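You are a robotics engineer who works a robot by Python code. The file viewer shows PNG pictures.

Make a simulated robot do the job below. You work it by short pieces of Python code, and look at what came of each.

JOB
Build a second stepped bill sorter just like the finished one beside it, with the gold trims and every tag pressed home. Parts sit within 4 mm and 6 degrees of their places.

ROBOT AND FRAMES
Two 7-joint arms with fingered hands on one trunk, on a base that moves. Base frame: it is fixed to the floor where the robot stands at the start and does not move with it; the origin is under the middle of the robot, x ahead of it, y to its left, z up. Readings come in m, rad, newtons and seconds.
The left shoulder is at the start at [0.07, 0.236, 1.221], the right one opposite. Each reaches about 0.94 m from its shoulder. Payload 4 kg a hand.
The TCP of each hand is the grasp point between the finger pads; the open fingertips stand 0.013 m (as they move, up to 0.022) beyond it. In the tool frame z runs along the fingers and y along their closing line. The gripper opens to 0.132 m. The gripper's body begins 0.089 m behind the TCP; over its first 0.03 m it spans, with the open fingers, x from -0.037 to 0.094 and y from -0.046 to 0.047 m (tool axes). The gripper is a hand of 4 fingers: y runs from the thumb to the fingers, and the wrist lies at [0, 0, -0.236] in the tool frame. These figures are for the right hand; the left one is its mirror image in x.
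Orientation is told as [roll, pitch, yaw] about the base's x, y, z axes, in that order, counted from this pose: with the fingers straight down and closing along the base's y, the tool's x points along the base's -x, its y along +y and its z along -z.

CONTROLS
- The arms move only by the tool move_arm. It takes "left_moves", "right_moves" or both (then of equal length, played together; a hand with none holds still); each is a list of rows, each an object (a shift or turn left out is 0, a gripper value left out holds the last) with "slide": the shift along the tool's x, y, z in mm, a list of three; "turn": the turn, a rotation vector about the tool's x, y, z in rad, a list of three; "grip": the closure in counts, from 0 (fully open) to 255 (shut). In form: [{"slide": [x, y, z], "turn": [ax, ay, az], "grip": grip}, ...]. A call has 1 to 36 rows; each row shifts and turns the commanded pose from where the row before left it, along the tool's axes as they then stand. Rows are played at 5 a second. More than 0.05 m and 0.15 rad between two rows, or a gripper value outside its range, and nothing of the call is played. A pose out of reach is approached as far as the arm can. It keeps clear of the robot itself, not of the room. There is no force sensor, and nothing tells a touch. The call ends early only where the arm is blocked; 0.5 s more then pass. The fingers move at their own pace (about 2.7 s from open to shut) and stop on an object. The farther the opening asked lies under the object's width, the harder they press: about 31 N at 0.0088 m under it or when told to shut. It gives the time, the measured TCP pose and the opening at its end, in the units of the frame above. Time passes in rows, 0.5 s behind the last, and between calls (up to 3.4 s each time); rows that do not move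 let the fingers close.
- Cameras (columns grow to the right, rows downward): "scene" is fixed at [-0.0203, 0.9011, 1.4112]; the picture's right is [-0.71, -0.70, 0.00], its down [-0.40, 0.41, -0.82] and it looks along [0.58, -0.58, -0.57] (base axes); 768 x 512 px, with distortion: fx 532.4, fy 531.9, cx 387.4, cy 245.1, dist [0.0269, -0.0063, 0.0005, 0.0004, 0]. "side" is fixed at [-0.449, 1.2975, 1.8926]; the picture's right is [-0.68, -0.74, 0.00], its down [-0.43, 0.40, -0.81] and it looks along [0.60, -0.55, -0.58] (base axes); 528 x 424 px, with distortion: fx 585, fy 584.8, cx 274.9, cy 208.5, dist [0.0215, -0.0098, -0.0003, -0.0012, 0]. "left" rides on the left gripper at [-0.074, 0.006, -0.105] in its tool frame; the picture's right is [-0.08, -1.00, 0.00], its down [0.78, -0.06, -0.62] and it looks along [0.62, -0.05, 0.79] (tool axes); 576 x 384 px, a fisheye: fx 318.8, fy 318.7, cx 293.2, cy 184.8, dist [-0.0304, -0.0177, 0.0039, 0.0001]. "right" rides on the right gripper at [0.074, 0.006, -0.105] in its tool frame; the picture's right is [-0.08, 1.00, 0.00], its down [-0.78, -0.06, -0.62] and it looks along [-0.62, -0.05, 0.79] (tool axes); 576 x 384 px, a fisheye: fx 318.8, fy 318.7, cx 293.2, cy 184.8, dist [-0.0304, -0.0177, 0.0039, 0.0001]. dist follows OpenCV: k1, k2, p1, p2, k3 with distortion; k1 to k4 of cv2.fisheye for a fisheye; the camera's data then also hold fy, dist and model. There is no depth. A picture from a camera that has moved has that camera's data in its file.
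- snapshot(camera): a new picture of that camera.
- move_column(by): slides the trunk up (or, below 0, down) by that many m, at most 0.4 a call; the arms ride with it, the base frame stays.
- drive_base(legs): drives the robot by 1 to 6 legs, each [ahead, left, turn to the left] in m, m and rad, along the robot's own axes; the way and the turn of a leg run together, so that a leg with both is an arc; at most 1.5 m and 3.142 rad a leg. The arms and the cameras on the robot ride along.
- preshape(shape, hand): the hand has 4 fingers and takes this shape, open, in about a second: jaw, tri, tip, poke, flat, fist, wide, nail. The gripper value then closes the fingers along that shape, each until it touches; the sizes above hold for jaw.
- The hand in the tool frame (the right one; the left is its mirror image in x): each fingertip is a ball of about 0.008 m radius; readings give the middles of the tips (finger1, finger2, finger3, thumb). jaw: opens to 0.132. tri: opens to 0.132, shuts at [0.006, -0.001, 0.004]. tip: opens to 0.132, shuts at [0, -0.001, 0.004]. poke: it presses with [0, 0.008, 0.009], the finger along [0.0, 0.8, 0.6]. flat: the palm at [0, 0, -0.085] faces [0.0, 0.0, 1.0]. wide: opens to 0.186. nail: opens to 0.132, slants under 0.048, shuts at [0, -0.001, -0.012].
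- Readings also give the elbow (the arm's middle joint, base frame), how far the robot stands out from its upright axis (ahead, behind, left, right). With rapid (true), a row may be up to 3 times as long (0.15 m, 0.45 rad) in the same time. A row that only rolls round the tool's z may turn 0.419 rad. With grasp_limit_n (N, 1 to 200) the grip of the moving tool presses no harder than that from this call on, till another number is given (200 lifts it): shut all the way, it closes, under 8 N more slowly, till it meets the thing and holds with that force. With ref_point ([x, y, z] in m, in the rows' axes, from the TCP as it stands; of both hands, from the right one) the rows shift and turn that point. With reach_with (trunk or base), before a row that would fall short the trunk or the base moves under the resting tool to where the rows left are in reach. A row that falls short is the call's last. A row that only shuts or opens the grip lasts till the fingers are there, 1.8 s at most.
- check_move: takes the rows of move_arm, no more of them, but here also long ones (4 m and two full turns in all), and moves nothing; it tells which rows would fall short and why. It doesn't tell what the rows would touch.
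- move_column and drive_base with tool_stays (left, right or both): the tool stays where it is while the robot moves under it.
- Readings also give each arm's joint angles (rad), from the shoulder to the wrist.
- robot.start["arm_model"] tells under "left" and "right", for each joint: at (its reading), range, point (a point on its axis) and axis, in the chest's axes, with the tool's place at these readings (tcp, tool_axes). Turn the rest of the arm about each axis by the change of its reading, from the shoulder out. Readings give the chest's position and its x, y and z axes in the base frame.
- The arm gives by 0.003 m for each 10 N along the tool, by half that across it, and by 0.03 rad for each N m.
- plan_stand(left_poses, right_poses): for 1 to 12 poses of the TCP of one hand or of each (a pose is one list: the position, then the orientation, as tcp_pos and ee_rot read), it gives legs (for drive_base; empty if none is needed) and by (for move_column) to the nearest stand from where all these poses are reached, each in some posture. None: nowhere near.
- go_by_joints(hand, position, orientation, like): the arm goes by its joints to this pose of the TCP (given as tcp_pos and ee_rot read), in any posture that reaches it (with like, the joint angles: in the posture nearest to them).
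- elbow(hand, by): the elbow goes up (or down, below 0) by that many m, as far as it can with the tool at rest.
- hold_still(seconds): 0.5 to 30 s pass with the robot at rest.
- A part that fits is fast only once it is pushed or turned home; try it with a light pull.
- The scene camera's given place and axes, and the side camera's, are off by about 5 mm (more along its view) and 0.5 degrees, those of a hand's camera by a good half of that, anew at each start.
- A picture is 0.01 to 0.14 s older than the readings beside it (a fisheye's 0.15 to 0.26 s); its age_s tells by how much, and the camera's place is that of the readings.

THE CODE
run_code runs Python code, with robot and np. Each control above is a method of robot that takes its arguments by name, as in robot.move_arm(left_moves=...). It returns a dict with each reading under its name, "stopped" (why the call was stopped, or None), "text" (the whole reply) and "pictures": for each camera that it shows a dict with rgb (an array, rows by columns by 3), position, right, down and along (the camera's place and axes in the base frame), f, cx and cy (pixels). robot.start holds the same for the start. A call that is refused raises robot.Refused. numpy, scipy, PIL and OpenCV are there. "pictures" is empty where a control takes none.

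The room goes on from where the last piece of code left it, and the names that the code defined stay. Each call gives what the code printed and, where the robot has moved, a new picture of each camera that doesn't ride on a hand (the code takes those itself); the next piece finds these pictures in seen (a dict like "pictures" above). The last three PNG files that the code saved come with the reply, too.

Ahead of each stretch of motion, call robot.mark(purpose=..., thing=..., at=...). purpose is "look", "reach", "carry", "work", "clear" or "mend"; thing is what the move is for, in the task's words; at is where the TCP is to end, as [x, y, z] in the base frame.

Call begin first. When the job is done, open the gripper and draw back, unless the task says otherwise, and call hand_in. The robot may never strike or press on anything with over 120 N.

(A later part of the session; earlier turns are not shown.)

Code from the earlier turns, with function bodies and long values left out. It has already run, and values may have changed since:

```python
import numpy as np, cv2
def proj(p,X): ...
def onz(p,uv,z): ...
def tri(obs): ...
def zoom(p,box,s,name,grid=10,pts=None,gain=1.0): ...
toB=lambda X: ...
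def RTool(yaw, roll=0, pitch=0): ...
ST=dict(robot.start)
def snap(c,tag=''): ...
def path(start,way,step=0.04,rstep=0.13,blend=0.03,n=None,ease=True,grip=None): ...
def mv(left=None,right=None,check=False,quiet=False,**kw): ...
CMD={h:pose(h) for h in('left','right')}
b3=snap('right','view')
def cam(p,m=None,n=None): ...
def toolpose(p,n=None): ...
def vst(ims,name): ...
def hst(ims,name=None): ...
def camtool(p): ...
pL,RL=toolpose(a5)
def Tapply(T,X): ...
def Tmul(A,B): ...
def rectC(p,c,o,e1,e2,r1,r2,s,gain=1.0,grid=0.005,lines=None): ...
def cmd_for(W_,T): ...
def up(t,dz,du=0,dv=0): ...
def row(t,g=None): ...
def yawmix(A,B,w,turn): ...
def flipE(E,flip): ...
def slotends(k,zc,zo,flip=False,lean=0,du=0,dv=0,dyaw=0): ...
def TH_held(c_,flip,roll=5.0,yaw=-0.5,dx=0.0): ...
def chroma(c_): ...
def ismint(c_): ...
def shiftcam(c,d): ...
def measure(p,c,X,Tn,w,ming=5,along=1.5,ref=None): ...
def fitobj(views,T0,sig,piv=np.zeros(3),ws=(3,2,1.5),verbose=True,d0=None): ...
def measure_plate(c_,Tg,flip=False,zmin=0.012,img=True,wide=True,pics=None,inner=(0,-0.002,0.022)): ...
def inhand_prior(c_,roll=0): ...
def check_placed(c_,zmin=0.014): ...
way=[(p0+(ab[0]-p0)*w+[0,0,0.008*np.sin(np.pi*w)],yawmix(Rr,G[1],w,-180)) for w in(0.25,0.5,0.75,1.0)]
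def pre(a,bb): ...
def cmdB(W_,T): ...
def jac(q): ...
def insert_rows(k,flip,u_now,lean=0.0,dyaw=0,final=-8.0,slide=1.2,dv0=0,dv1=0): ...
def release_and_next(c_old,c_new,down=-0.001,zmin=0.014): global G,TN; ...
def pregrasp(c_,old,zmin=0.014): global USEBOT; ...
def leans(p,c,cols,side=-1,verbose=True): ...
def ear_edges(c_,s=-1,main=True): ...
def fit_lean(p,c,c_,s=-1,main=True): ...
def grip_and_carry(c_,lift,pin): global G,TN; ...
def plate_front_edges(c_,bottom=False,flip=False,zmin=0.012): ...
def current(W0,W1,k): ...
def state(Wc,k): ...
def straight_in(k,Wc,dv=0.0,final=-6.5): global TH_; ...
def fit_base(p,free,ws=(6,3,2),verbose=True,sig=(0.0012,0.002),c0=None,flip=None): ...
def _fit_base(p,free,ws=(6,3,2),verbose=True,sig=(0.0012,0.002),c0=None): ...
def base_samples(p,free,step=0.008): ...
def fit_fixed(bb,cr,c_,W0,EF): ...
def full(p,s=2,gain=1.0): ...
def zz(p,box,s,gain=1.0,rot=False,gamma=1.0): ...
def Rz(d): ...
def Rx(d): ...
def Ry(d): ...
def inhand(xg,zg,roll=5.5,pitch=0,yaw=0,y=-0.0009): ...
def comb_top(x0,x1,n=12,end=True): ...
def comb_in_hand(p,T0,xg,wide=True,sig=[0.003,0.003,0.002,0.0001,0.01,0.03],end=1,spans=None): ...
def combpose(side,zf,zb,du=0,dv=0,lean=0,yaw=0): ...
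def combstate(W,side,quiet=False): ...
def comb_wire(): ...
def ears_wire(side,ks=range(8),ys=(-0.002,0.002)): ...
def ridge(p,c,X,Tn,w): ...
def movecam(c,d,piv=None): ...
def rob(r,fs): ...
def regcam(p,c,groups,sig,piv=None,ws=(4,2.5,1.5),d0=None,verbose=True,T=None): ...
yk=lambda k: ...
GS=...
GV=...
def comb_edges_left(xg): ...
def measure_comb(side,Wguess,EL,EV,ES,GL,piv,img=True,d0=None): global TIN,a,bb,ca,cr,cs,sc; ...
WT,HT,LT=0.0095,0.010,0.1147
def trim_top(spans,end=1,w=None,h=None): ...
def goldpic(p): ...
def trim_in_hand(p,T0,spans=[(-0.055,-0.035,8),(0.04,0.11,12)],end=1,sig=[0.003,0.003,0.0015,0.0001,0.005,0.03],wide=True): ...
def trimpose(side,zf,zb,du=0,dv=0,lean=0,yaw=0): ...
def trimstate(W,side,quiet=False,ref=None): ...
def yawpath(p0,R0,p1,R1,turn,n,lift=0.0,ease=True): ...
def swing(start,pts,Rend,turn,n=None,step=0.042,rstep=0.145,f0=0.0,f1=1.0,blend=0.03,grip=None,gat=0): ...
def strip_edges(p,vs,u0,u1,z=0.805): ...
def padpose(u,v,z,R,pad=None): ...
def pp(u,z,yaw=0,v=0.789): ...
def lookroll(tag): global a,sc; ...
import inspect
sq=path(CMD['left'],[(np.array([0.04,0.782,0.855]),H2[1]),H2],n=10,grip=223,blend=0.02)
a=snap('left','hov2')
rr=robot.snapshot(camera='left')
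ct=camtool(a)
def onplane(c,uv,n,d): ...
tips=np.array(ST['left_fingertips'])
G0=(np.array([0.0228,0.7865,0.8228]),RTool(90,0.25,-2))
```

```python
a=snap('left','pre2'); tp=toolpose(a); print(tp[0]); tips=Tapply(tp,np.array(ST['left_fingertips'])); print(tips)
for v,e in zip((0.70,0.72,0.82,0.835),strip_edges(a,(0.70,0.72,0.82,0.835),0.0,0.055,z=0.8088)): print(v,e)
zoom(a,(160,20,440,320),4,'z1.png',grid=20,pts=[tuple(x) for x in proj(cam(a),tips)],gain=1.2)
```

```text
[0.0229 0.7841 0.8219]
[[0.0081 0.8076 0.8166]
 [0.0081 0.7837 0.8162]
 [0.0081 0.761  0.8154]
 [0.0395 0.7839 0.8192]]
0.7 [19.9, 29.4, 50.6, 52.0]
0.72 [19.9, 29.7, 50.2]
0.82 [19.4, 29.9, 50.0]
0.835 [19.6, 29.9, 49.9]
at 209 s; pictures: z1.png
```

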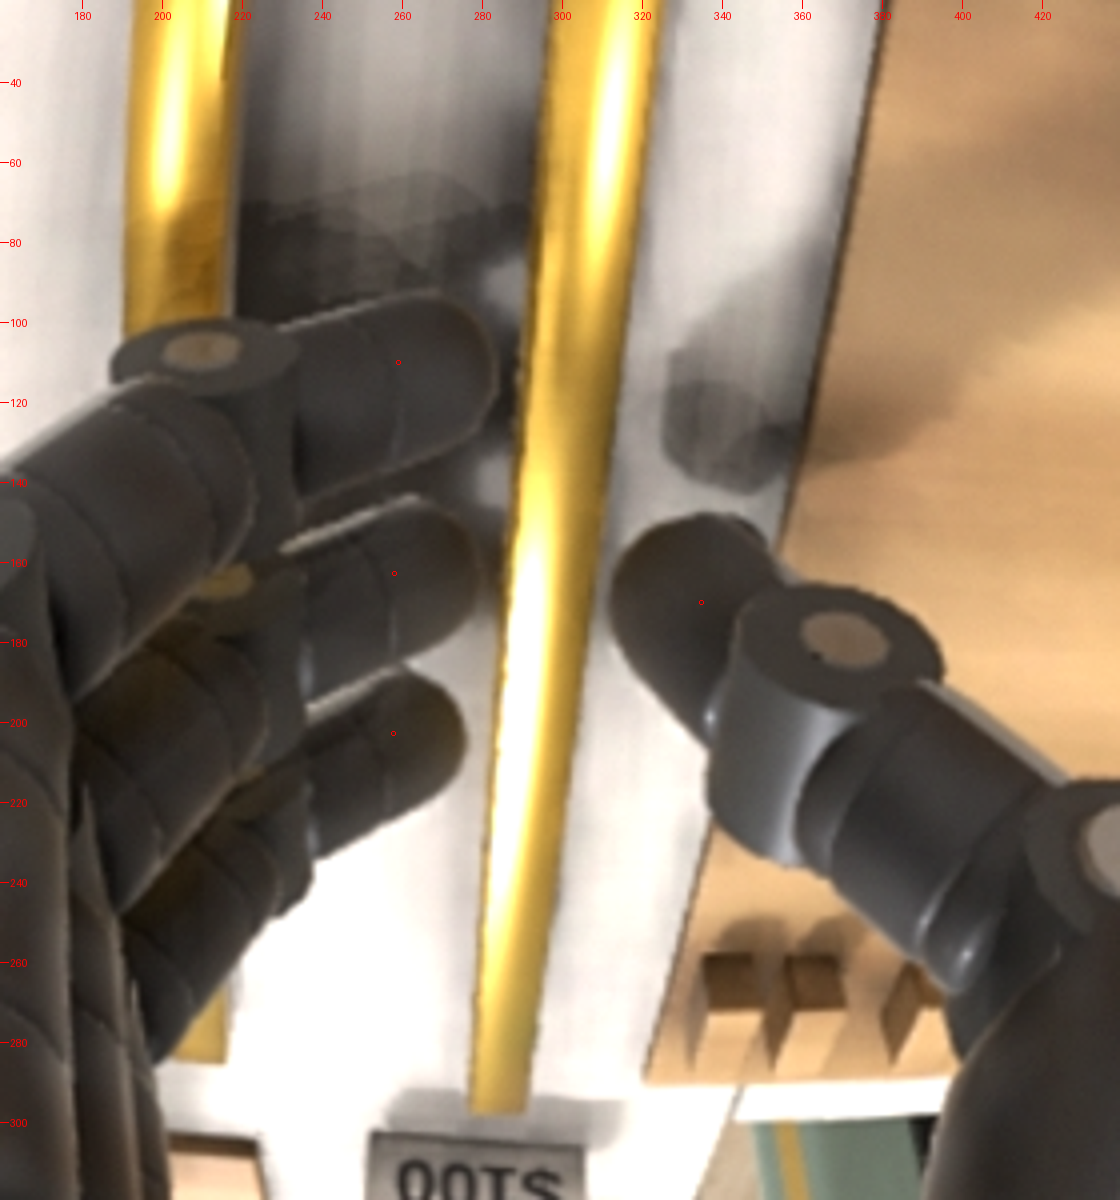

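```python
c=cam(a)
for nm,uv in (('B1 back L',(335.5,271.5)),('B1 back R',(349,271.7)),('B2 back L',(357,272)),('B2 back R',(370.5,272)),('B1 front L',(331.5,285)),('B2 front R',(365,286))):
    print(nm,np.round(np.array(onz(c,uv,0.8155)).ravel()*1000,1))
print('foot',np.round(np.array(onz(c,(341,258),0.8045)).ravel()*1000,1),'trim end',np.round(np.array(onz(c,(284,297.5),0.8095)).ravel()*1000,1), c['position'])
slot=np.array(onz(c,(353,271.8),0.8155)).ravel()[0]; du=slot-0.0247; print('du',du)
assert 0.036<du<0.044
G1=(np.array([0.0234,0.7865,0.8160]),RTool(90,0.35,-2))
robot.mark(purpose='reach',thing='gold trim',at=list(toB(G1[0])))
r=mv(left=[row(up(G1,0.003)),row(G1)],quiet=False)
```

```text
B1 back L [ 52.9 709.2 815.5]
B1 back R [ 61.1 708.9 815.5]
B2 back L [ 66.2 708.5 815.5]
B2 back R [ 74.8 708.2 815.5]
B1 front L [ 53.  694.8 815.5]
B2 front R [ 75.2 692.8 815.5]
foot [ 57.8 708.3 804.5] trim end [ 25.1 669.4 809.5] [0.0139 0.8581 0.9239]
du 0.038933684436617835
left T [0.0232 0.7835 0.8162] rpyT [-2.06 -0.23 89.89] gap 0.014 q [1.62, 1.552, -2.087, 1.6, -1.08, 0.017, -2.655] elb [-0.08  0.54  1.26]
   err mm [-0.2 -3.   0.2] deg [-0.12 -0.06 -0.12] rows 2 t 209.8
at 210 s; pictures: scene, side
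```

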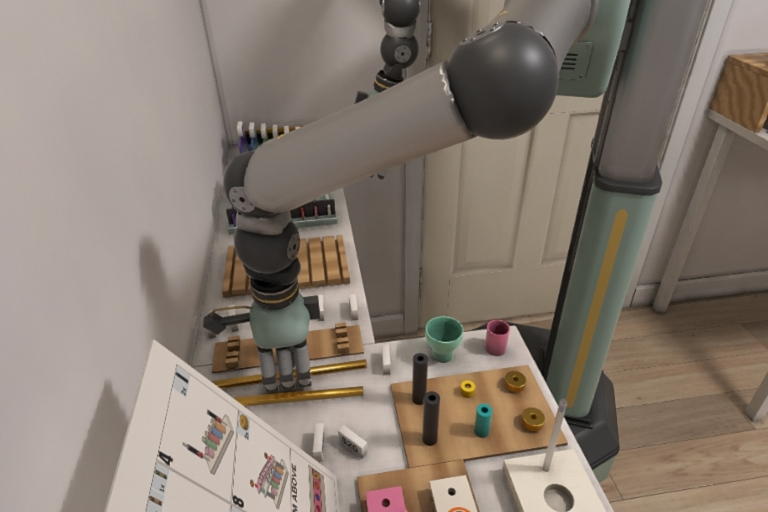

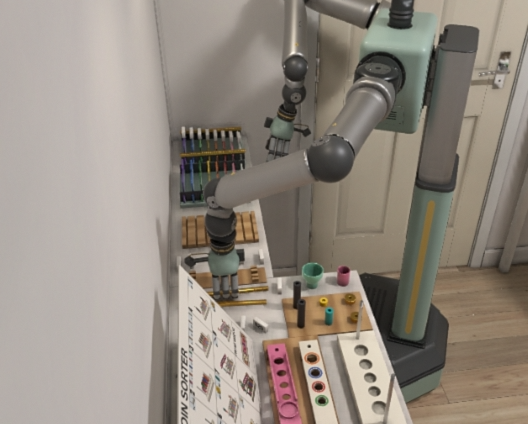

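```python
a0=a; a=snap('left','pre3'); tp=toolpose(a); print(tp[0]); tips=Tapply(tp,np.array(ST['left_fingertips'])); print(tips)
for p_ in (a0,a):
    for v,e in zip((0.70,0.82,0.835),strip_edges(p_,(0.70,0.82,0.835),-0.03,0.12,z=0.8088)): print(v,e)
zoom(a,(200,60,400,240),6,'z1.png',grid=20,pts=[tuple(x) for x in proj(cam(a),tips)],gain=1.3)
```

```text
[0.0231 0.7823 0.8155]
[[0.0082 0.8059 0.8103]
 [0.0083 0.782  0.8098]
 [0.0081 0.7595 0.81  ]
 [0.041  0.7825 0.8127]]
0.7 [19.9, 29.4, 50.6, 52.0, 55.4, 94.6]
0.82 [-19.4, -8.7, 19.4, 29.9, 50.0, 108.3]
0.835 [-18.2, -7.6, 19.6, 29.9, 49.9, 108.6]
0.7 [-22.0, -18.4, 20.0, 29.6, 51.1, 51.5, 55.0, 93.6]
0.82 [-19.3, -8.7, 19.5, 29.8, 49.8, 108.1]
0.835 [-18.2, -7.5, 19.5, 29.7, 49.8, 108.3]
at 210 s; pictures: z1.png
```

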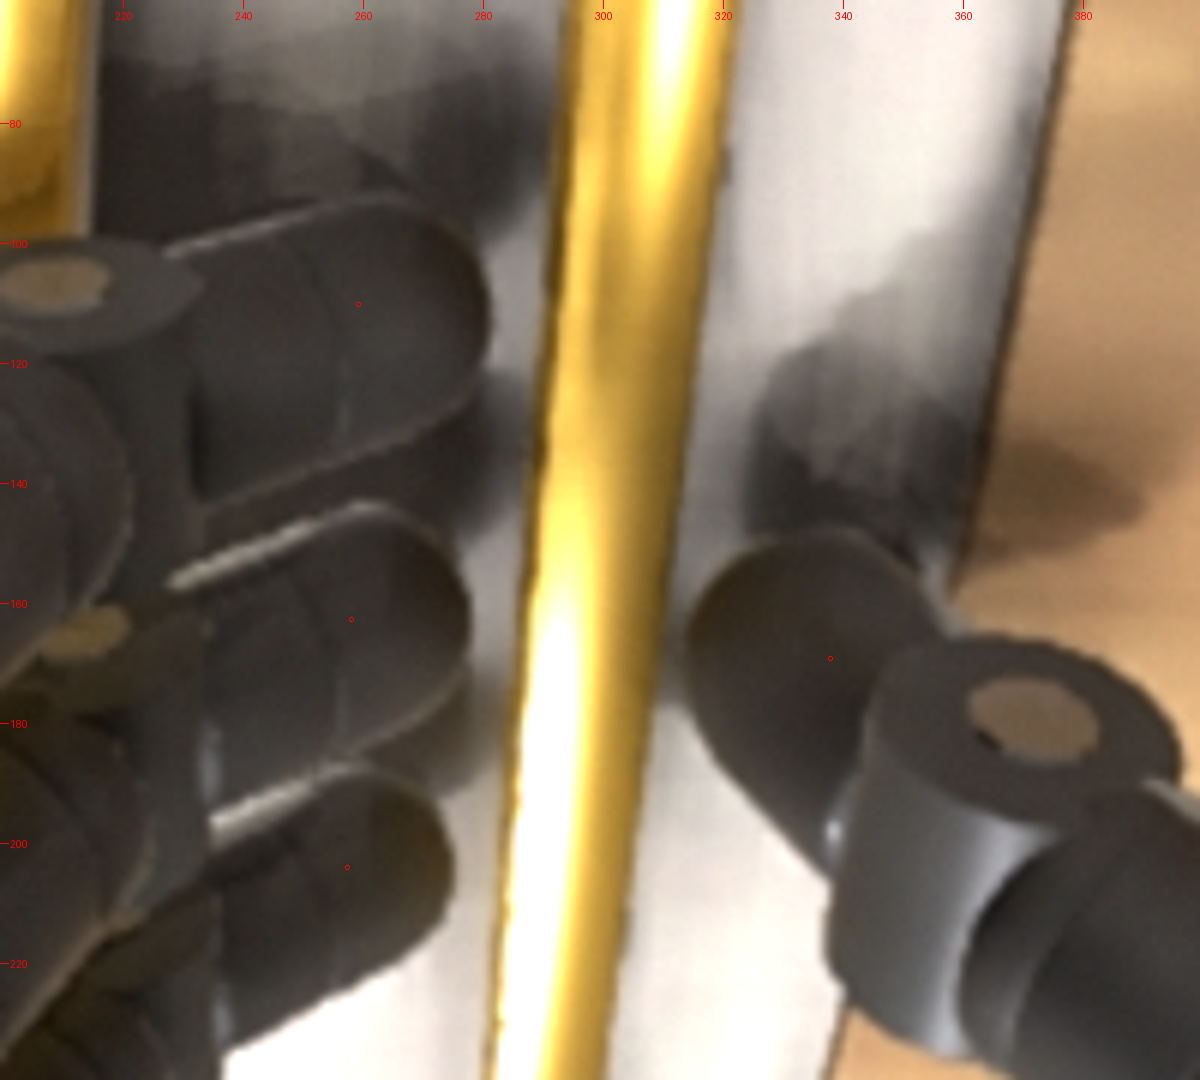

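```python
G1=up(CMD['left'],-0.0004)
dv=0.0205
S1=(G1[0]+[du,dv,0.0153],G1[1])
robot.mark(purpose='mend',thing='gold trim',at=list(toB(S1[0])))
seq=[row(G1),row(G1,255),row(up(G1,0.007)),row(up(G1,0.016,0.002,0.001)),row(up(G1,0.023,0.012,0.007)),row(up(G1,0.025,du-0.009,dv-0.005)),row(up(G1,0.023,du,dv)),row(up(G1,0.018,du,dv)),row(S1)]
r=mv(left=seq,grasp_limit_n=6)
print(ST['left_fingertips'])
a=snap('left','hop2'); zz(a,(0,0,576,384),2).save('z1.png')
```

```text
left T [0.0625 0.8053 0.8296] rpyT [-2.18 -0.17 90.  ] gap 0.0075 q [1.618, 1.468, -2.035, 1.604, -1.127, 0.019, -2.566] elb [-0.06  0.57  1.26]
   err mm [ 0.2 -1.7 -1.3] deg [-0.18 -0.18 -0.01] rows 9 t 212.4
[[-0.0225, 0.0109, 0.0053], [0.0006, 0.0105, 0.0053], [0.0226, 0.0112, 0.0055], [0.0006, -0.0133, 0.0033]]
at 212 s; pictures: scene, side, z1.png
```

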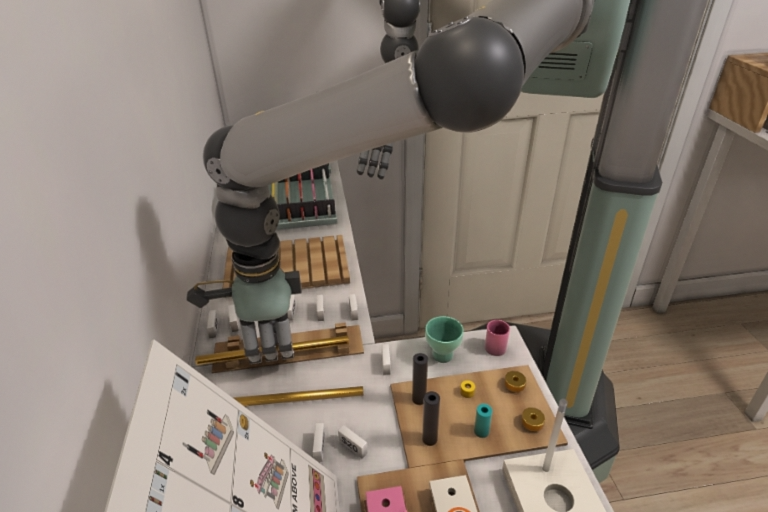

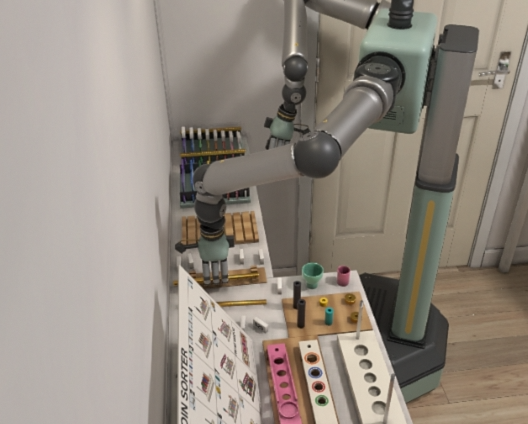

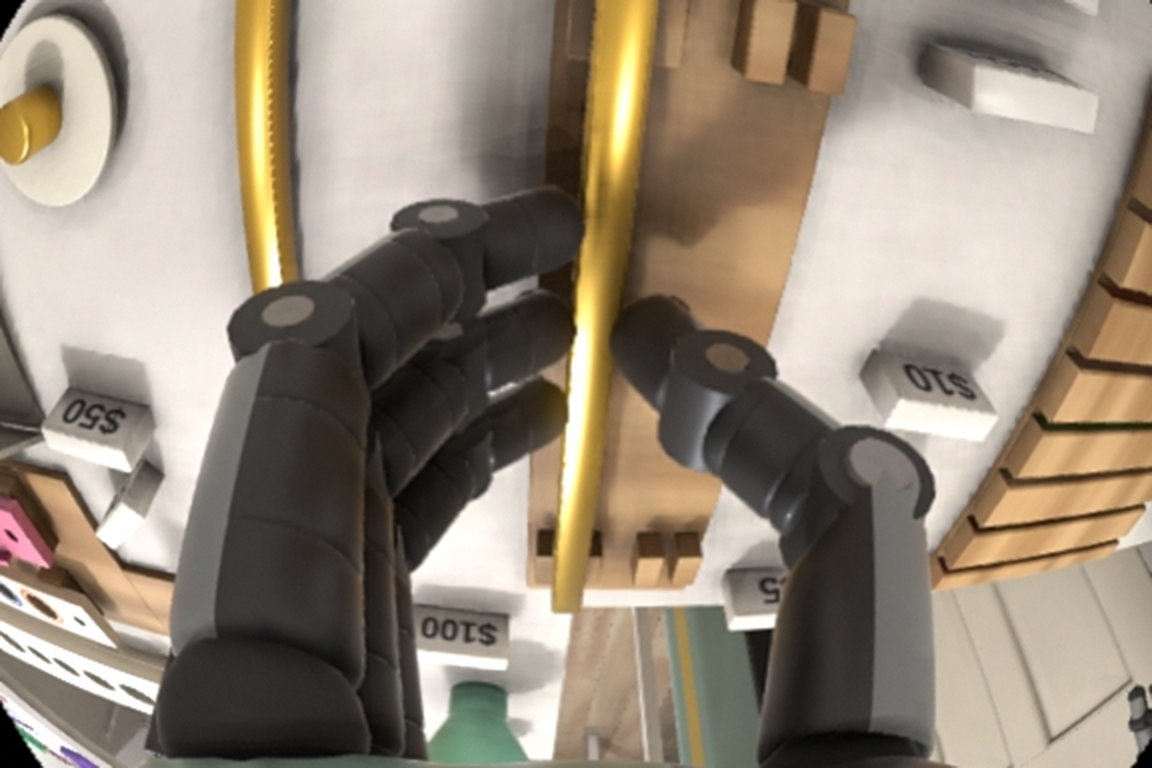

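```python
a=snap('left','onblk'); c=cam(a); tp=toolpose(a); print(tp[0])
fe=np.array(onz(c,(283,306),0.825)).ravel(); print('front end',fe)
for v,e in zip((0.70,0.73,0.845,0.86),strip_edges(a,(0.70,0.73,0.845,0.86),0.055,0.075,z=0.8245)): print(v,e)
t0=CMD['left']
vg=t0[0][1]+(fe[1]+0.0577-tp[0][1]); print(vg)
G2=(np.array([t0[0][0]+0.0004,vg,0.8262]),RTool(90,0.35,4.0))
robot.mark(purpose='mend',thing='gold trim',at=list(toB(G2[0])))
t1=up(t0,-0.0012)
seq=[row(t1),row(t1,218)]+path(t1,[(np.array([G2[0][0],vg+0.012,0.8285]),G2[1]),G2],n=4,blend=0.01)
r=mv(left=seq,grasp_limit_n=22)
print(ST['left_fingertips'])
```

```text
[0.062  0.8056 0.8309]
front end [0.0636 0.6914 0.825 ]
0.7 [58.8, 67.5]
0.73 [72.0]
0.845 [68.9]
0.86 [57.2, 68.8, 71.7]
0.7505216708674615
left T [0.0633 0.7496 0.8247] rpyT [ 3.95 -0.11 89.89] gap 0.0192 q [1.59, 1.541, -2.03, 1.831, -1.185, -0.164, -2.428] elb [-0.07  0.55  1.26]
   err mm [ 0.6 -0.9 -1.5] deg [-0.23 -0.05 -0.09] rows 6 t 214.9
[[-0.023, 0.0169, 0.0056], [0.0007, 0.0167, 0.0057], [0.0233, 0.0177, 0.0047], [0.0002, -0.0192, 0.0032]]
at 215 s; pictures: scene, side
```

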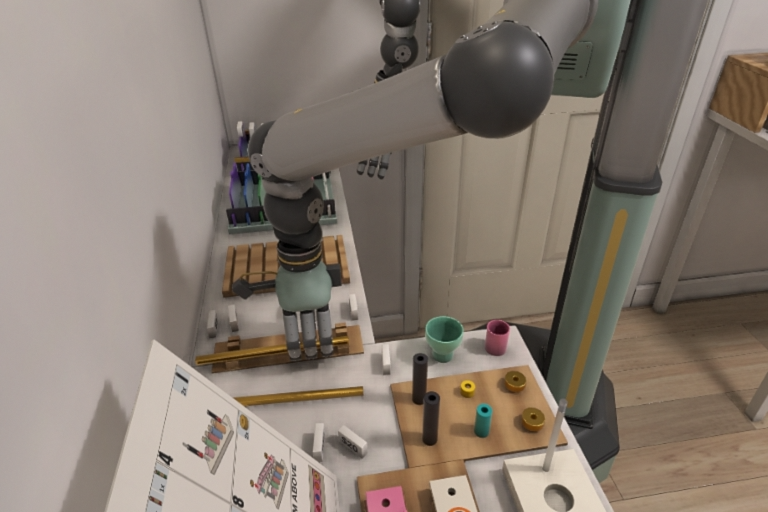

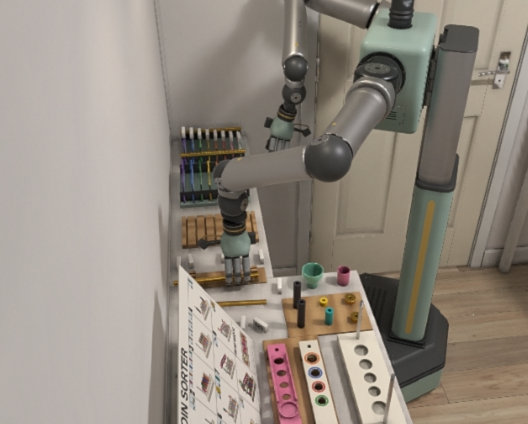

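```python
a=snap('left','onblk2'); c=cam(a); tp=toolpose(a); print(tp[0]); tips=Tapply(tp,np.array(ST['left_fingertips'])); print(tips)
for v,e in zip((0.70,0.79,0.80),strip_edges(a,(0.70,0.79,0.80),0.05,0.08,z=0.8245)): print(v,e)
zoom(a,(180,0,420,300),4,'z1.png',grid=20,pts=[tuple(x) for x in proj(cam(a),tips)],gain=1.2)
sc=snap('scene','onblk2'); zoom(sc,(180,320,380,400),6,'z2.png',grid=10,pts=[tuple(x) for x in proj(cam(sc),tips)],gain=1.5)
```

```text
[0.0636 0.749  0.8251]
[[0.0464 0.772  0.8208]
 [0.0466 0.7483 0.8206]
 [0.0456 0.7257 0.8216]
 [0.0826 0.7487 0.8207]]
0.7 [58.1, 68.9, 73.8, 75.4, 75.8]
0.79 [57.0, 69.0, 73.8]
0.8 [57.3, 68.7, 73.3]
at 215 s; pictures: z1.png, z2.png
```

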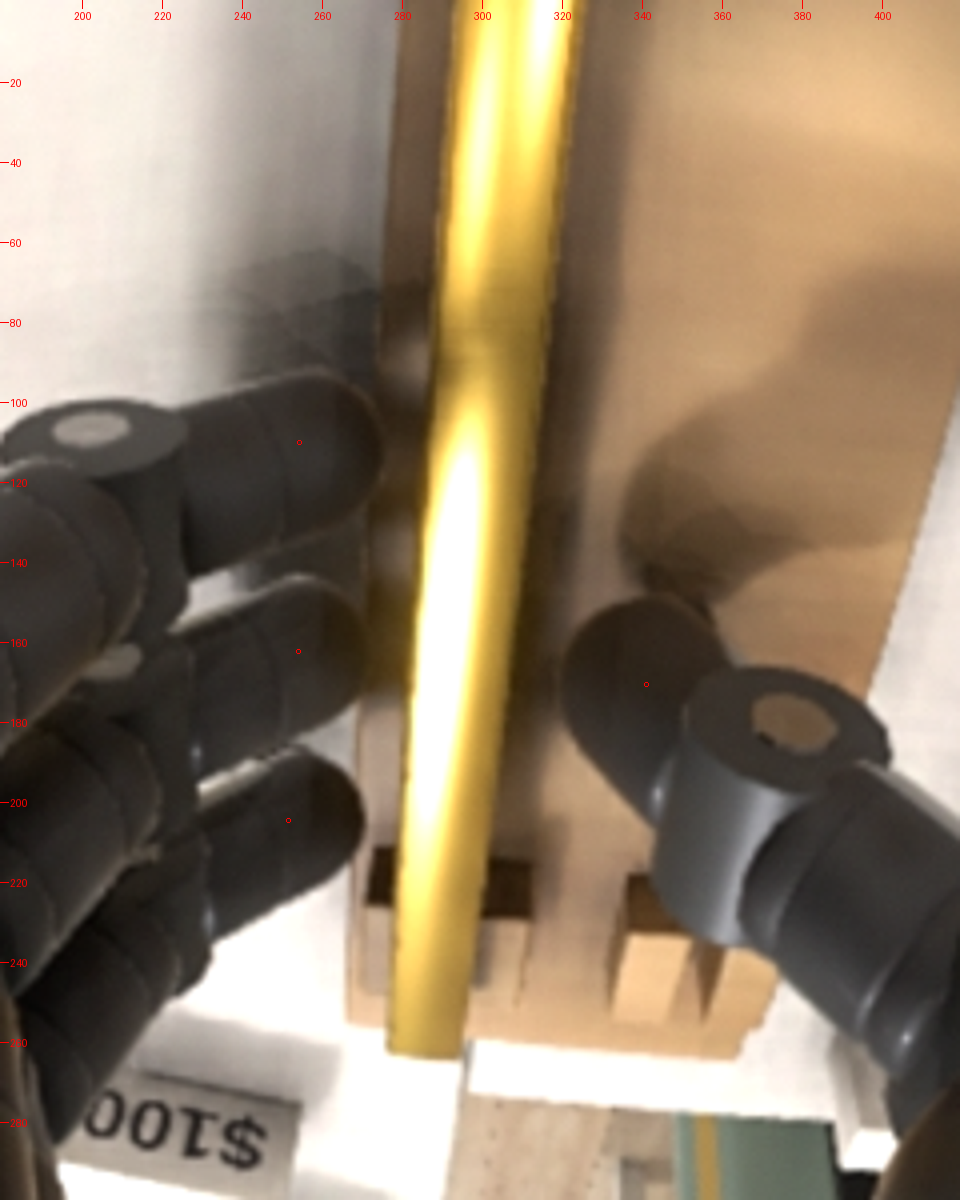

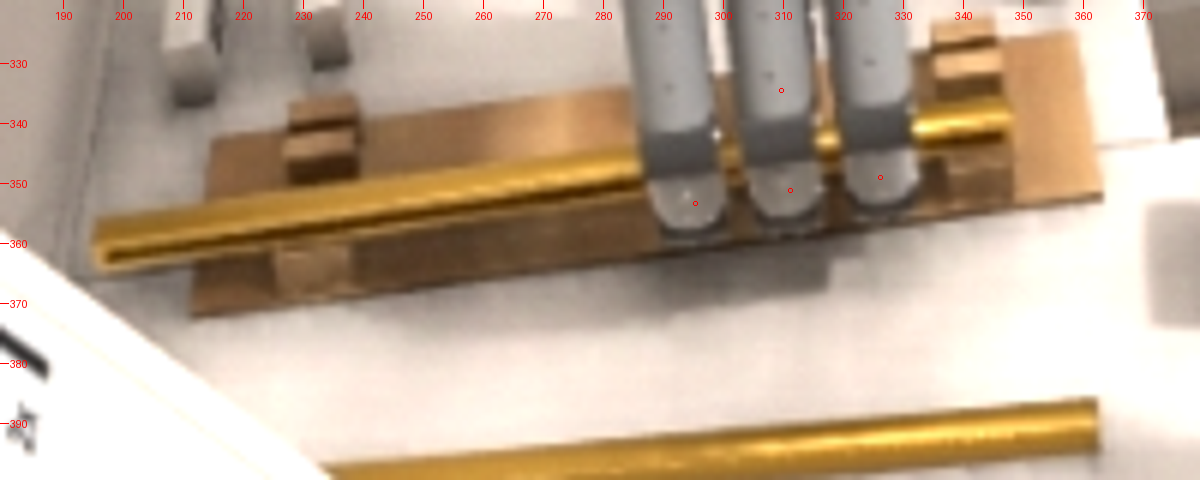

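```python
bb=snap('right','edge'); cb=regcam(bb,cam(b3)|{'rgb':bb['rgb']},GV,[0.0004]*3+[0.0007]*3,ws=(2.5,1.5,1.5))
print(type(cb))
cb_=cb[0] if isinstance(cb,tuple) else cb
I1=rectC(bb,cb_,(0,0,0.80),(1,0,0),(0,1,0),(0.30,0.50),(0.60,0.75),4000,grid=0.01,gain=1.2)
I2=rectC(sc,cam(sc),(0,0,0.80),(1,0,0),(0,1,0),(0.30,0.50),(0.60,0.75),4000,grid=0.01,gain=1.2)
vst([I1,I2]).save('z1.png')
t0=CMD['left']
RL=RTool(90,0.2,-62)
E1=(np.array([0.378,0.611,0.834]),RL)
way=[(t0[0]+[0,0,0.028],t0[1]),(np.array([0.11,0.735,0.872]),RTool(90,0.3,-3)),(np.array([0.36,0.618,0.868]),RTool(90,0.2,-56)),E1]
sq=path(t0,way,blend=0.025); print(len(sq))
mv(left=sq+path(E1,[up(E1,-0.026)]),check=True)
```

```text
cam 167 d [-0.07 -0.29  0.43  0.1   0.26 -0.13]
     edge [0.0, -0.1, -0.2, 0.3, -0.9, 0.0] n 51
<class 'dict'>
Traceback (most recent call last):
  File "code216", line 6, in <module>
    vst([I1,I2]).save('z1.png')
    ~~~^^^^^^^^^
TypeError: vst() missing 1 required positional argument: 'name'
at 215 s; pictures: none, as the robot has not moved
```

```python
hst([I1,I2]).save('z1.png')
t0=CMD['left']
RL=RTool(90,0.2,-62)
E1=(np.array([0.378,0.611,0.834]),RL)
way=[(t0[0]+[0,0,0.028],t0[1]),(np.array([0.11,0.735,0.872]),RTool(90,0.3,-3)),(np.array([0.36,0.618,0.868]),RTool(90,0.2,-56)),E1]
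sq=path(t0,way,blend=0.025); print(len(sq))
_=mv(left=sq+path(E1,[up(E1,-0.026)]),check=True)
```

```text
12
every row is in reach
left fingertips at the last pose, as now bent (base frame): [[0.67, 0.303, 0.79], [0.656, 0.284, 0.79], [0.643, 0.265, 0.79], [0.669, 0.276, 0.822]]
at 215 s; pictures: scene, side, z1.png
```

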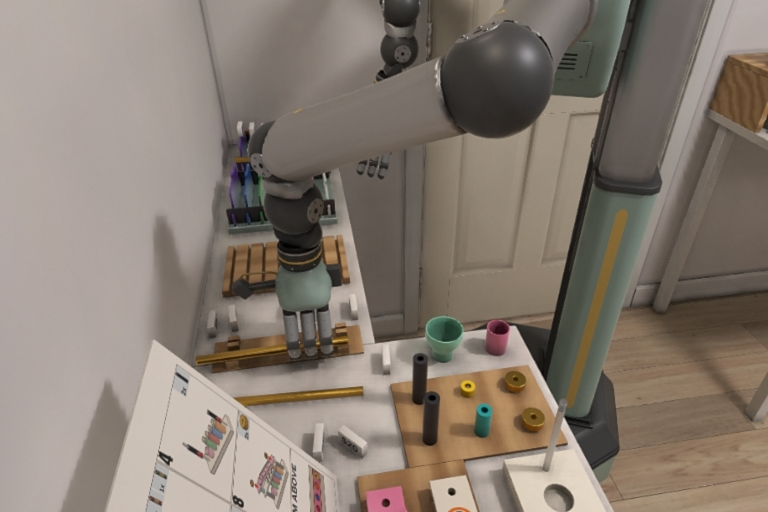

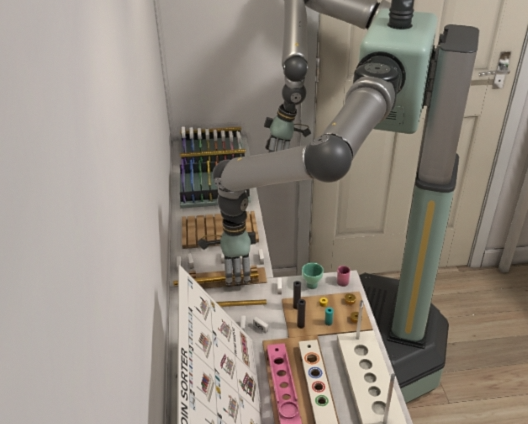

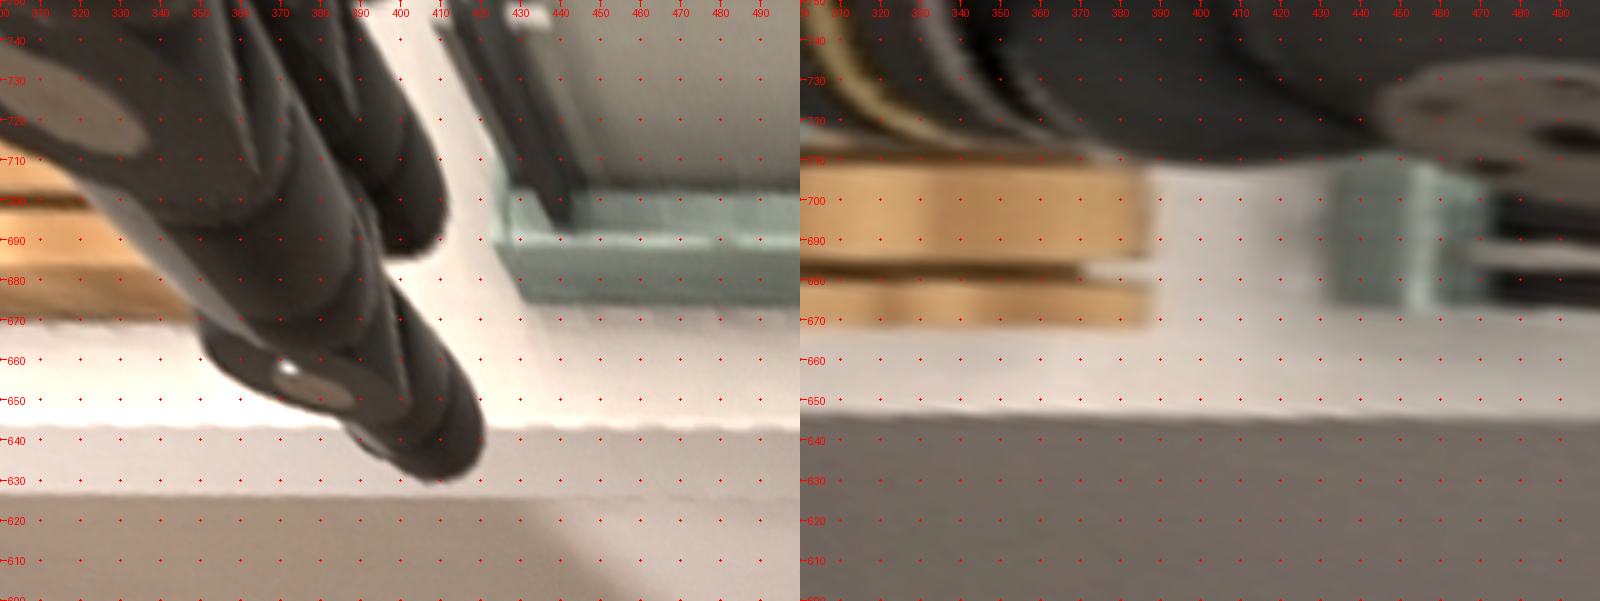

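```python
t0=CMD['left']
r=mv(left=[row(t0,255)],grasp_limit_n=22); print(ST['left_fingertips'])
gap=ST['left_opening'] if 'left_opening' in ST else None
print([k for k in ST.keys() if 'left' in k])
a=snap('left','deep2'); zoom(a,(180,0,420,300),4,'z1.png',grid=20,gain=1.2)
```

```text
left T [0.0637 0.7492 0.8245] rpyT [ 3.9  -0.17 89.83] gap 0.0069 q [1.59, 1.541, -2.03, 1.831, -1.183, -0.164, -2.428] elb [-0.08  0.54  1.26]
   err mm [ 0.9 -1.3 -1.7] deg [-0.18 -0.1  -0.14] rows 1 t 216.3
[[-0.0236, 0.0102, 0.0053], [0.0, 0.0089, 0.0055], [0.0227, 0.009, 0.0054], [-0.0006, -0.012, 0.0029]]
['left_tcp_pos', 'left_ee_rot', 'left_finger_gap', 'left_shape', 'left_fingertips', 'left_joint angles', 'left_elbow', 'trunk travel left (down, up)', "left joints allow a turn about the tool's z of"]
at 216 s; pictures: scene, side, z1.png
```

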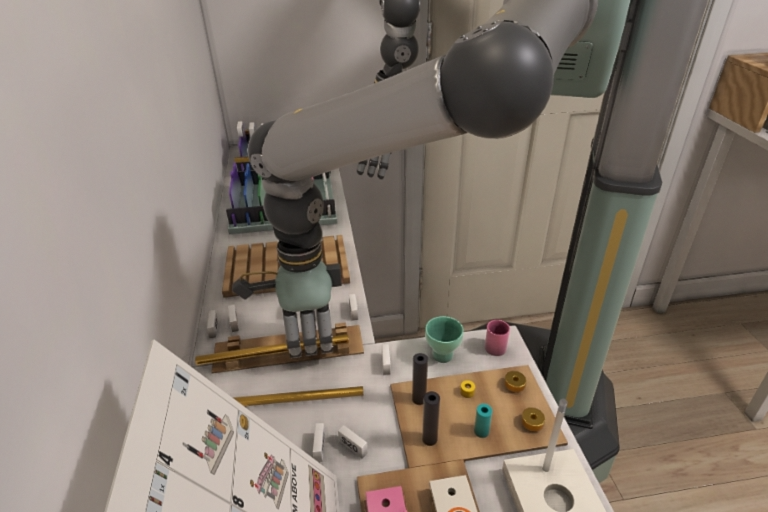

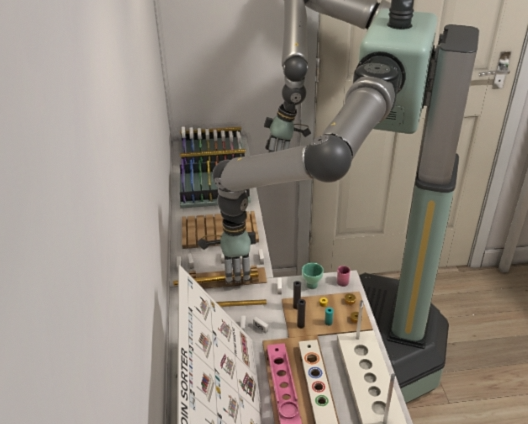

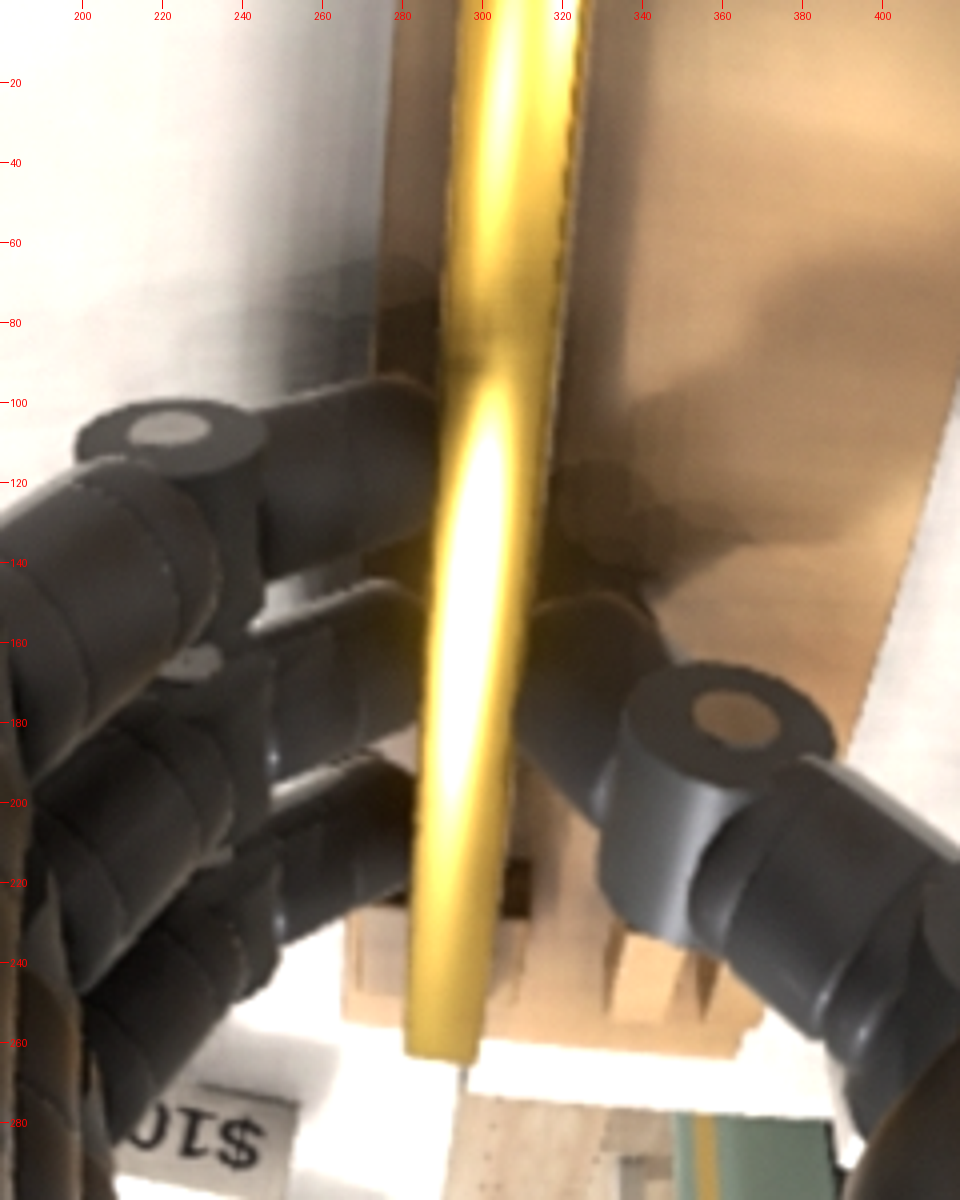

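```python
t0=CMD['left']
E1=(np.array([0.381,0.608,0.832]),RL)
way=[(t0[0]+[0,-0.002,0.030],t0[1]),(np.array([0.11,0.732,0.874]),RTool(90,0.3,-3)),(np.array([0.368,0.612,0.868]),RTool(90,0.2,-56)),E1]
sq=path(t0,way,blend=0.025,n=14)
robot.mark(purpose='mend',thing='gold trim',at=list(toB(np.array([0.381,0.608,0.808]))))
r=mv(left=sq); print(ST['left_fingertips'])
```

```text
left T [0.3807 0.6064 0.832 ] rpyT [-61.99   0.11  90.06] gap 0.0068 q [1.03, 1.407, -2.149, 2.087, 0.213, 0.265, -2.416] elb [-0.06  0.56  1.22]
   err mm [-0.3 -1.6  0. ] deg [-0.21  0.01 -0.12] rows 14 t 220.3
[[-0.0236, 0.0102, 0.0053], [0.0, 0.0089, 0.0055], [0.0227, 0.009, 0.0054], [-0.0006, -0.012, 0.0029]]
at 220 s; pictures: scene, side
```

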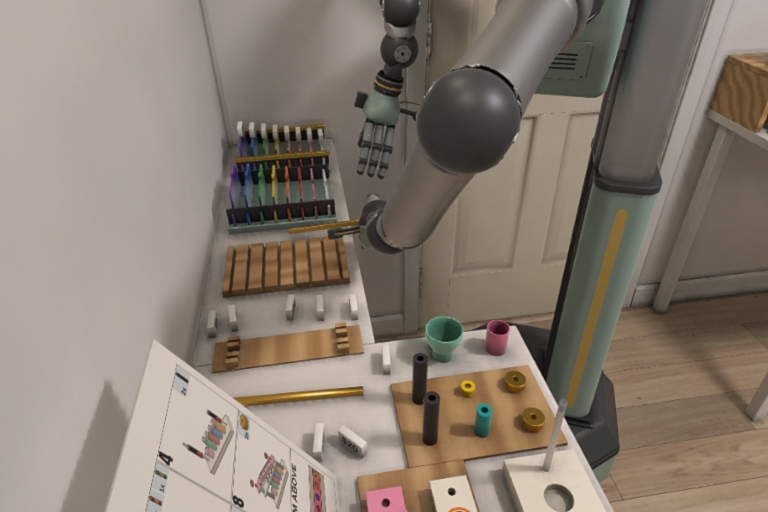

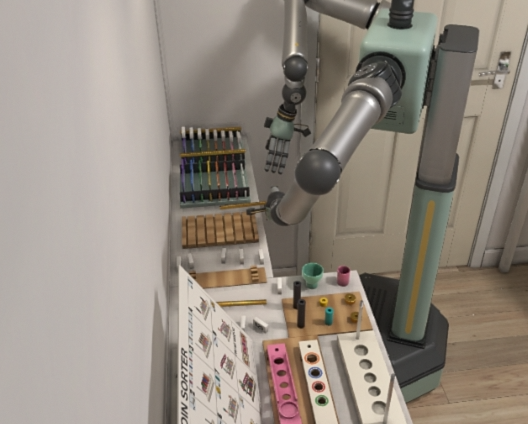

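```python
a=snap('left','lean'); bb=snap('right','lean'); sc=snap('scene','lean'); tp=toolpose(a); print(tp[0])
zz(a,(0,0,576,384),2).save('z1.png'); zz(bb,(288,0,576,384),3,rot=True).save('z2.png'); zz(sc,(200,150,440,310),5,gain=1.4).save('z3.png')
```

```text
[0.3816 0.6053 0.8327]
at 220 s; pictures: z1.png, z2.png, z3.png
```

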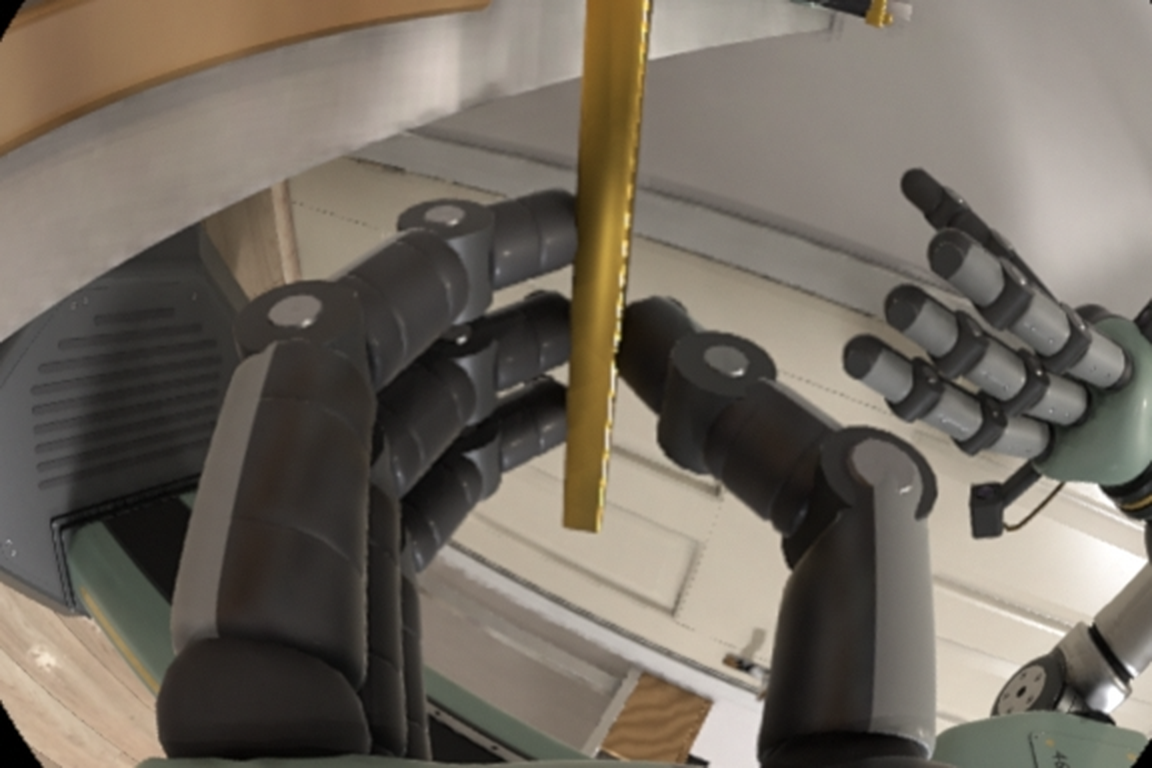

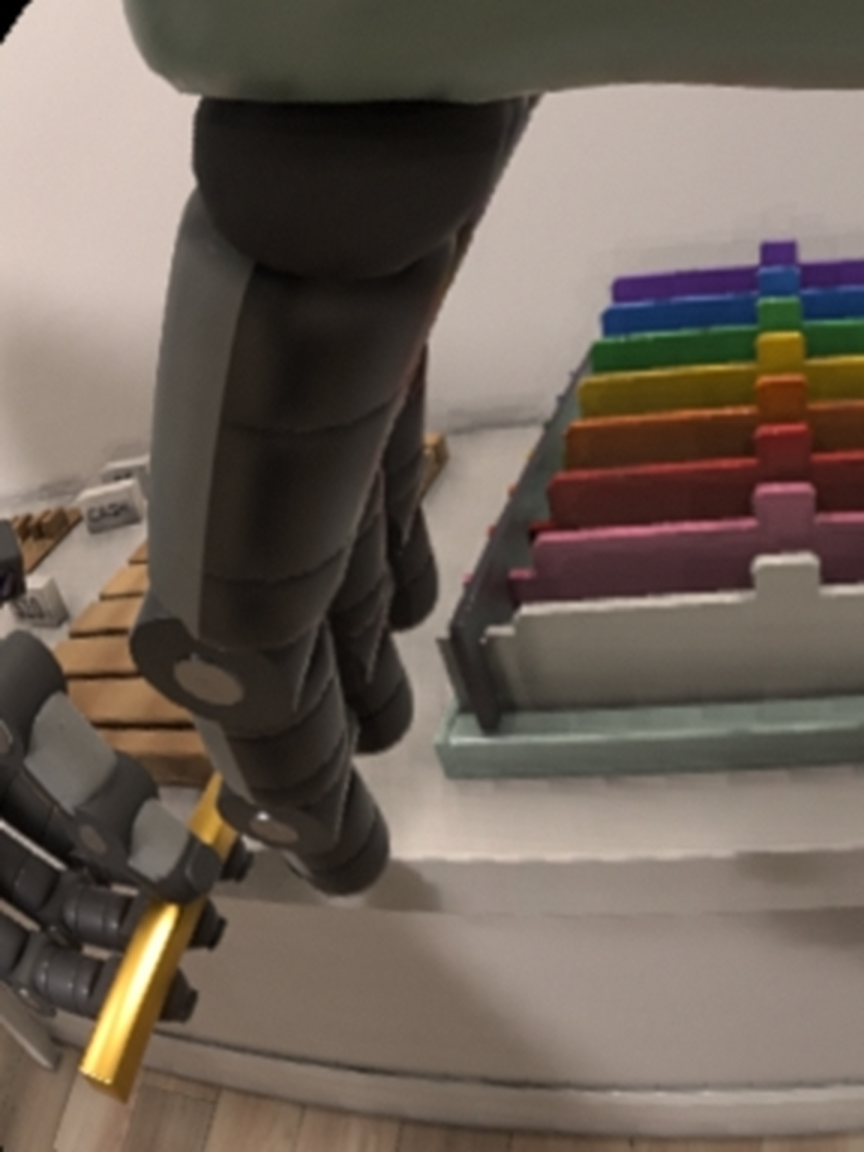

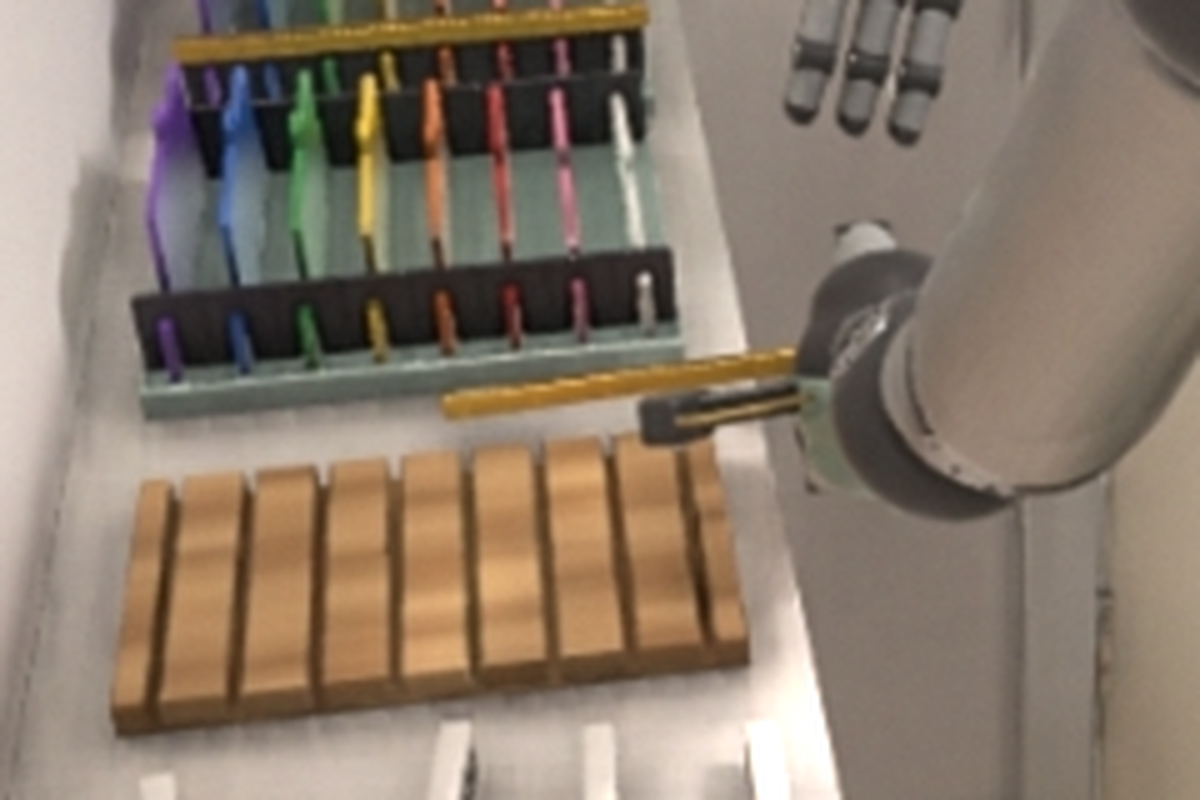

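```python
c=cam(a); print(c['position'])
for uv in ((2,170),(50,141),(100,113),(150,84),(200,66),(250,48),(340,28)):
    print(uv,np.round(np.array(onz(c,uv,0.80)).ravel()*1000,1))
I1=rectC(a,c,(0,0,0.80),(1,0,0),(0,1,0),(0.25,0.45),(0.62,0.68),6000,grid=0.01,gain=1.2); I1.save('z1.png')
# trim in hand (lying frame: x along v, roll 5.2 deg)
Th=inhand(0.057,0.00475,5.2); 
W_=Tmul(tp,Th); ends=Tapply(W_,np.array([[LT,0,0.00475],[-LT,0,0.00475],[0,0,0.00475]])); print(ends)
Th=inhand(-0.057,0.00475,5.2); W_=Tmul(tp,Th); ends2=Tapply(W_,np.array([[LT,0,0.00475],[-LT,0,0.00475],[0,0,0.00475]])); print(ends2)
E_=ends if ends[2,1]>0.62 else ends2
cs=regcam(sc,cam(sc)|{'rgb':sc['rgb']},GS,[0.003]*3+[0.006]*3,ws=(3,2,1.5)) 
zoom(sc,(270,200,370,250),10,'z2.png',grid=10,pts=[tuple(x) for x in proj(cs,np.linspace(E_[0],E_[1],12))],gain=1.4)
zoom(a,(240,0,360,290),4,'z3.png',grid=20,pts=[tuple(x) for x in proj(c,np.linspace(E_[0],E_[1],24))],gain=1.4)
```

```text
[0.2882 0.6789 0.8755]
(2, 170) [292.5 646.8 800. ]
(50, 141) [308.1 645.9 800. ]
(100, 113) [324.8 645.8 800. ]
(150, 84) [343.7 647.2 800. ]
(200, 66) [366.1 646.5 800. ]
(250, 48) [396.1 646.8 800. ]
(340, 28) [503.6 644.  800. ]
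[[0.3861 0.5476 0.8316]
 [0.3856 0.777  0.8307]
 [0.3859 0.6623 0.8311]]
[[0.3863 0.4336 0.832 ]
 [0.3859 0.663  0.8311]
 [0.3861 0.5483 0.8316]]
 cam 171 d [-0.78  0.03  0.86  2.14 -0.15 -1.86]
     edge [-0.3, 0.1, -0.2, -0.2, 0.1, 0.2] n 64
at 220 s; pictures: z1.png, z2.png, z3.png
```

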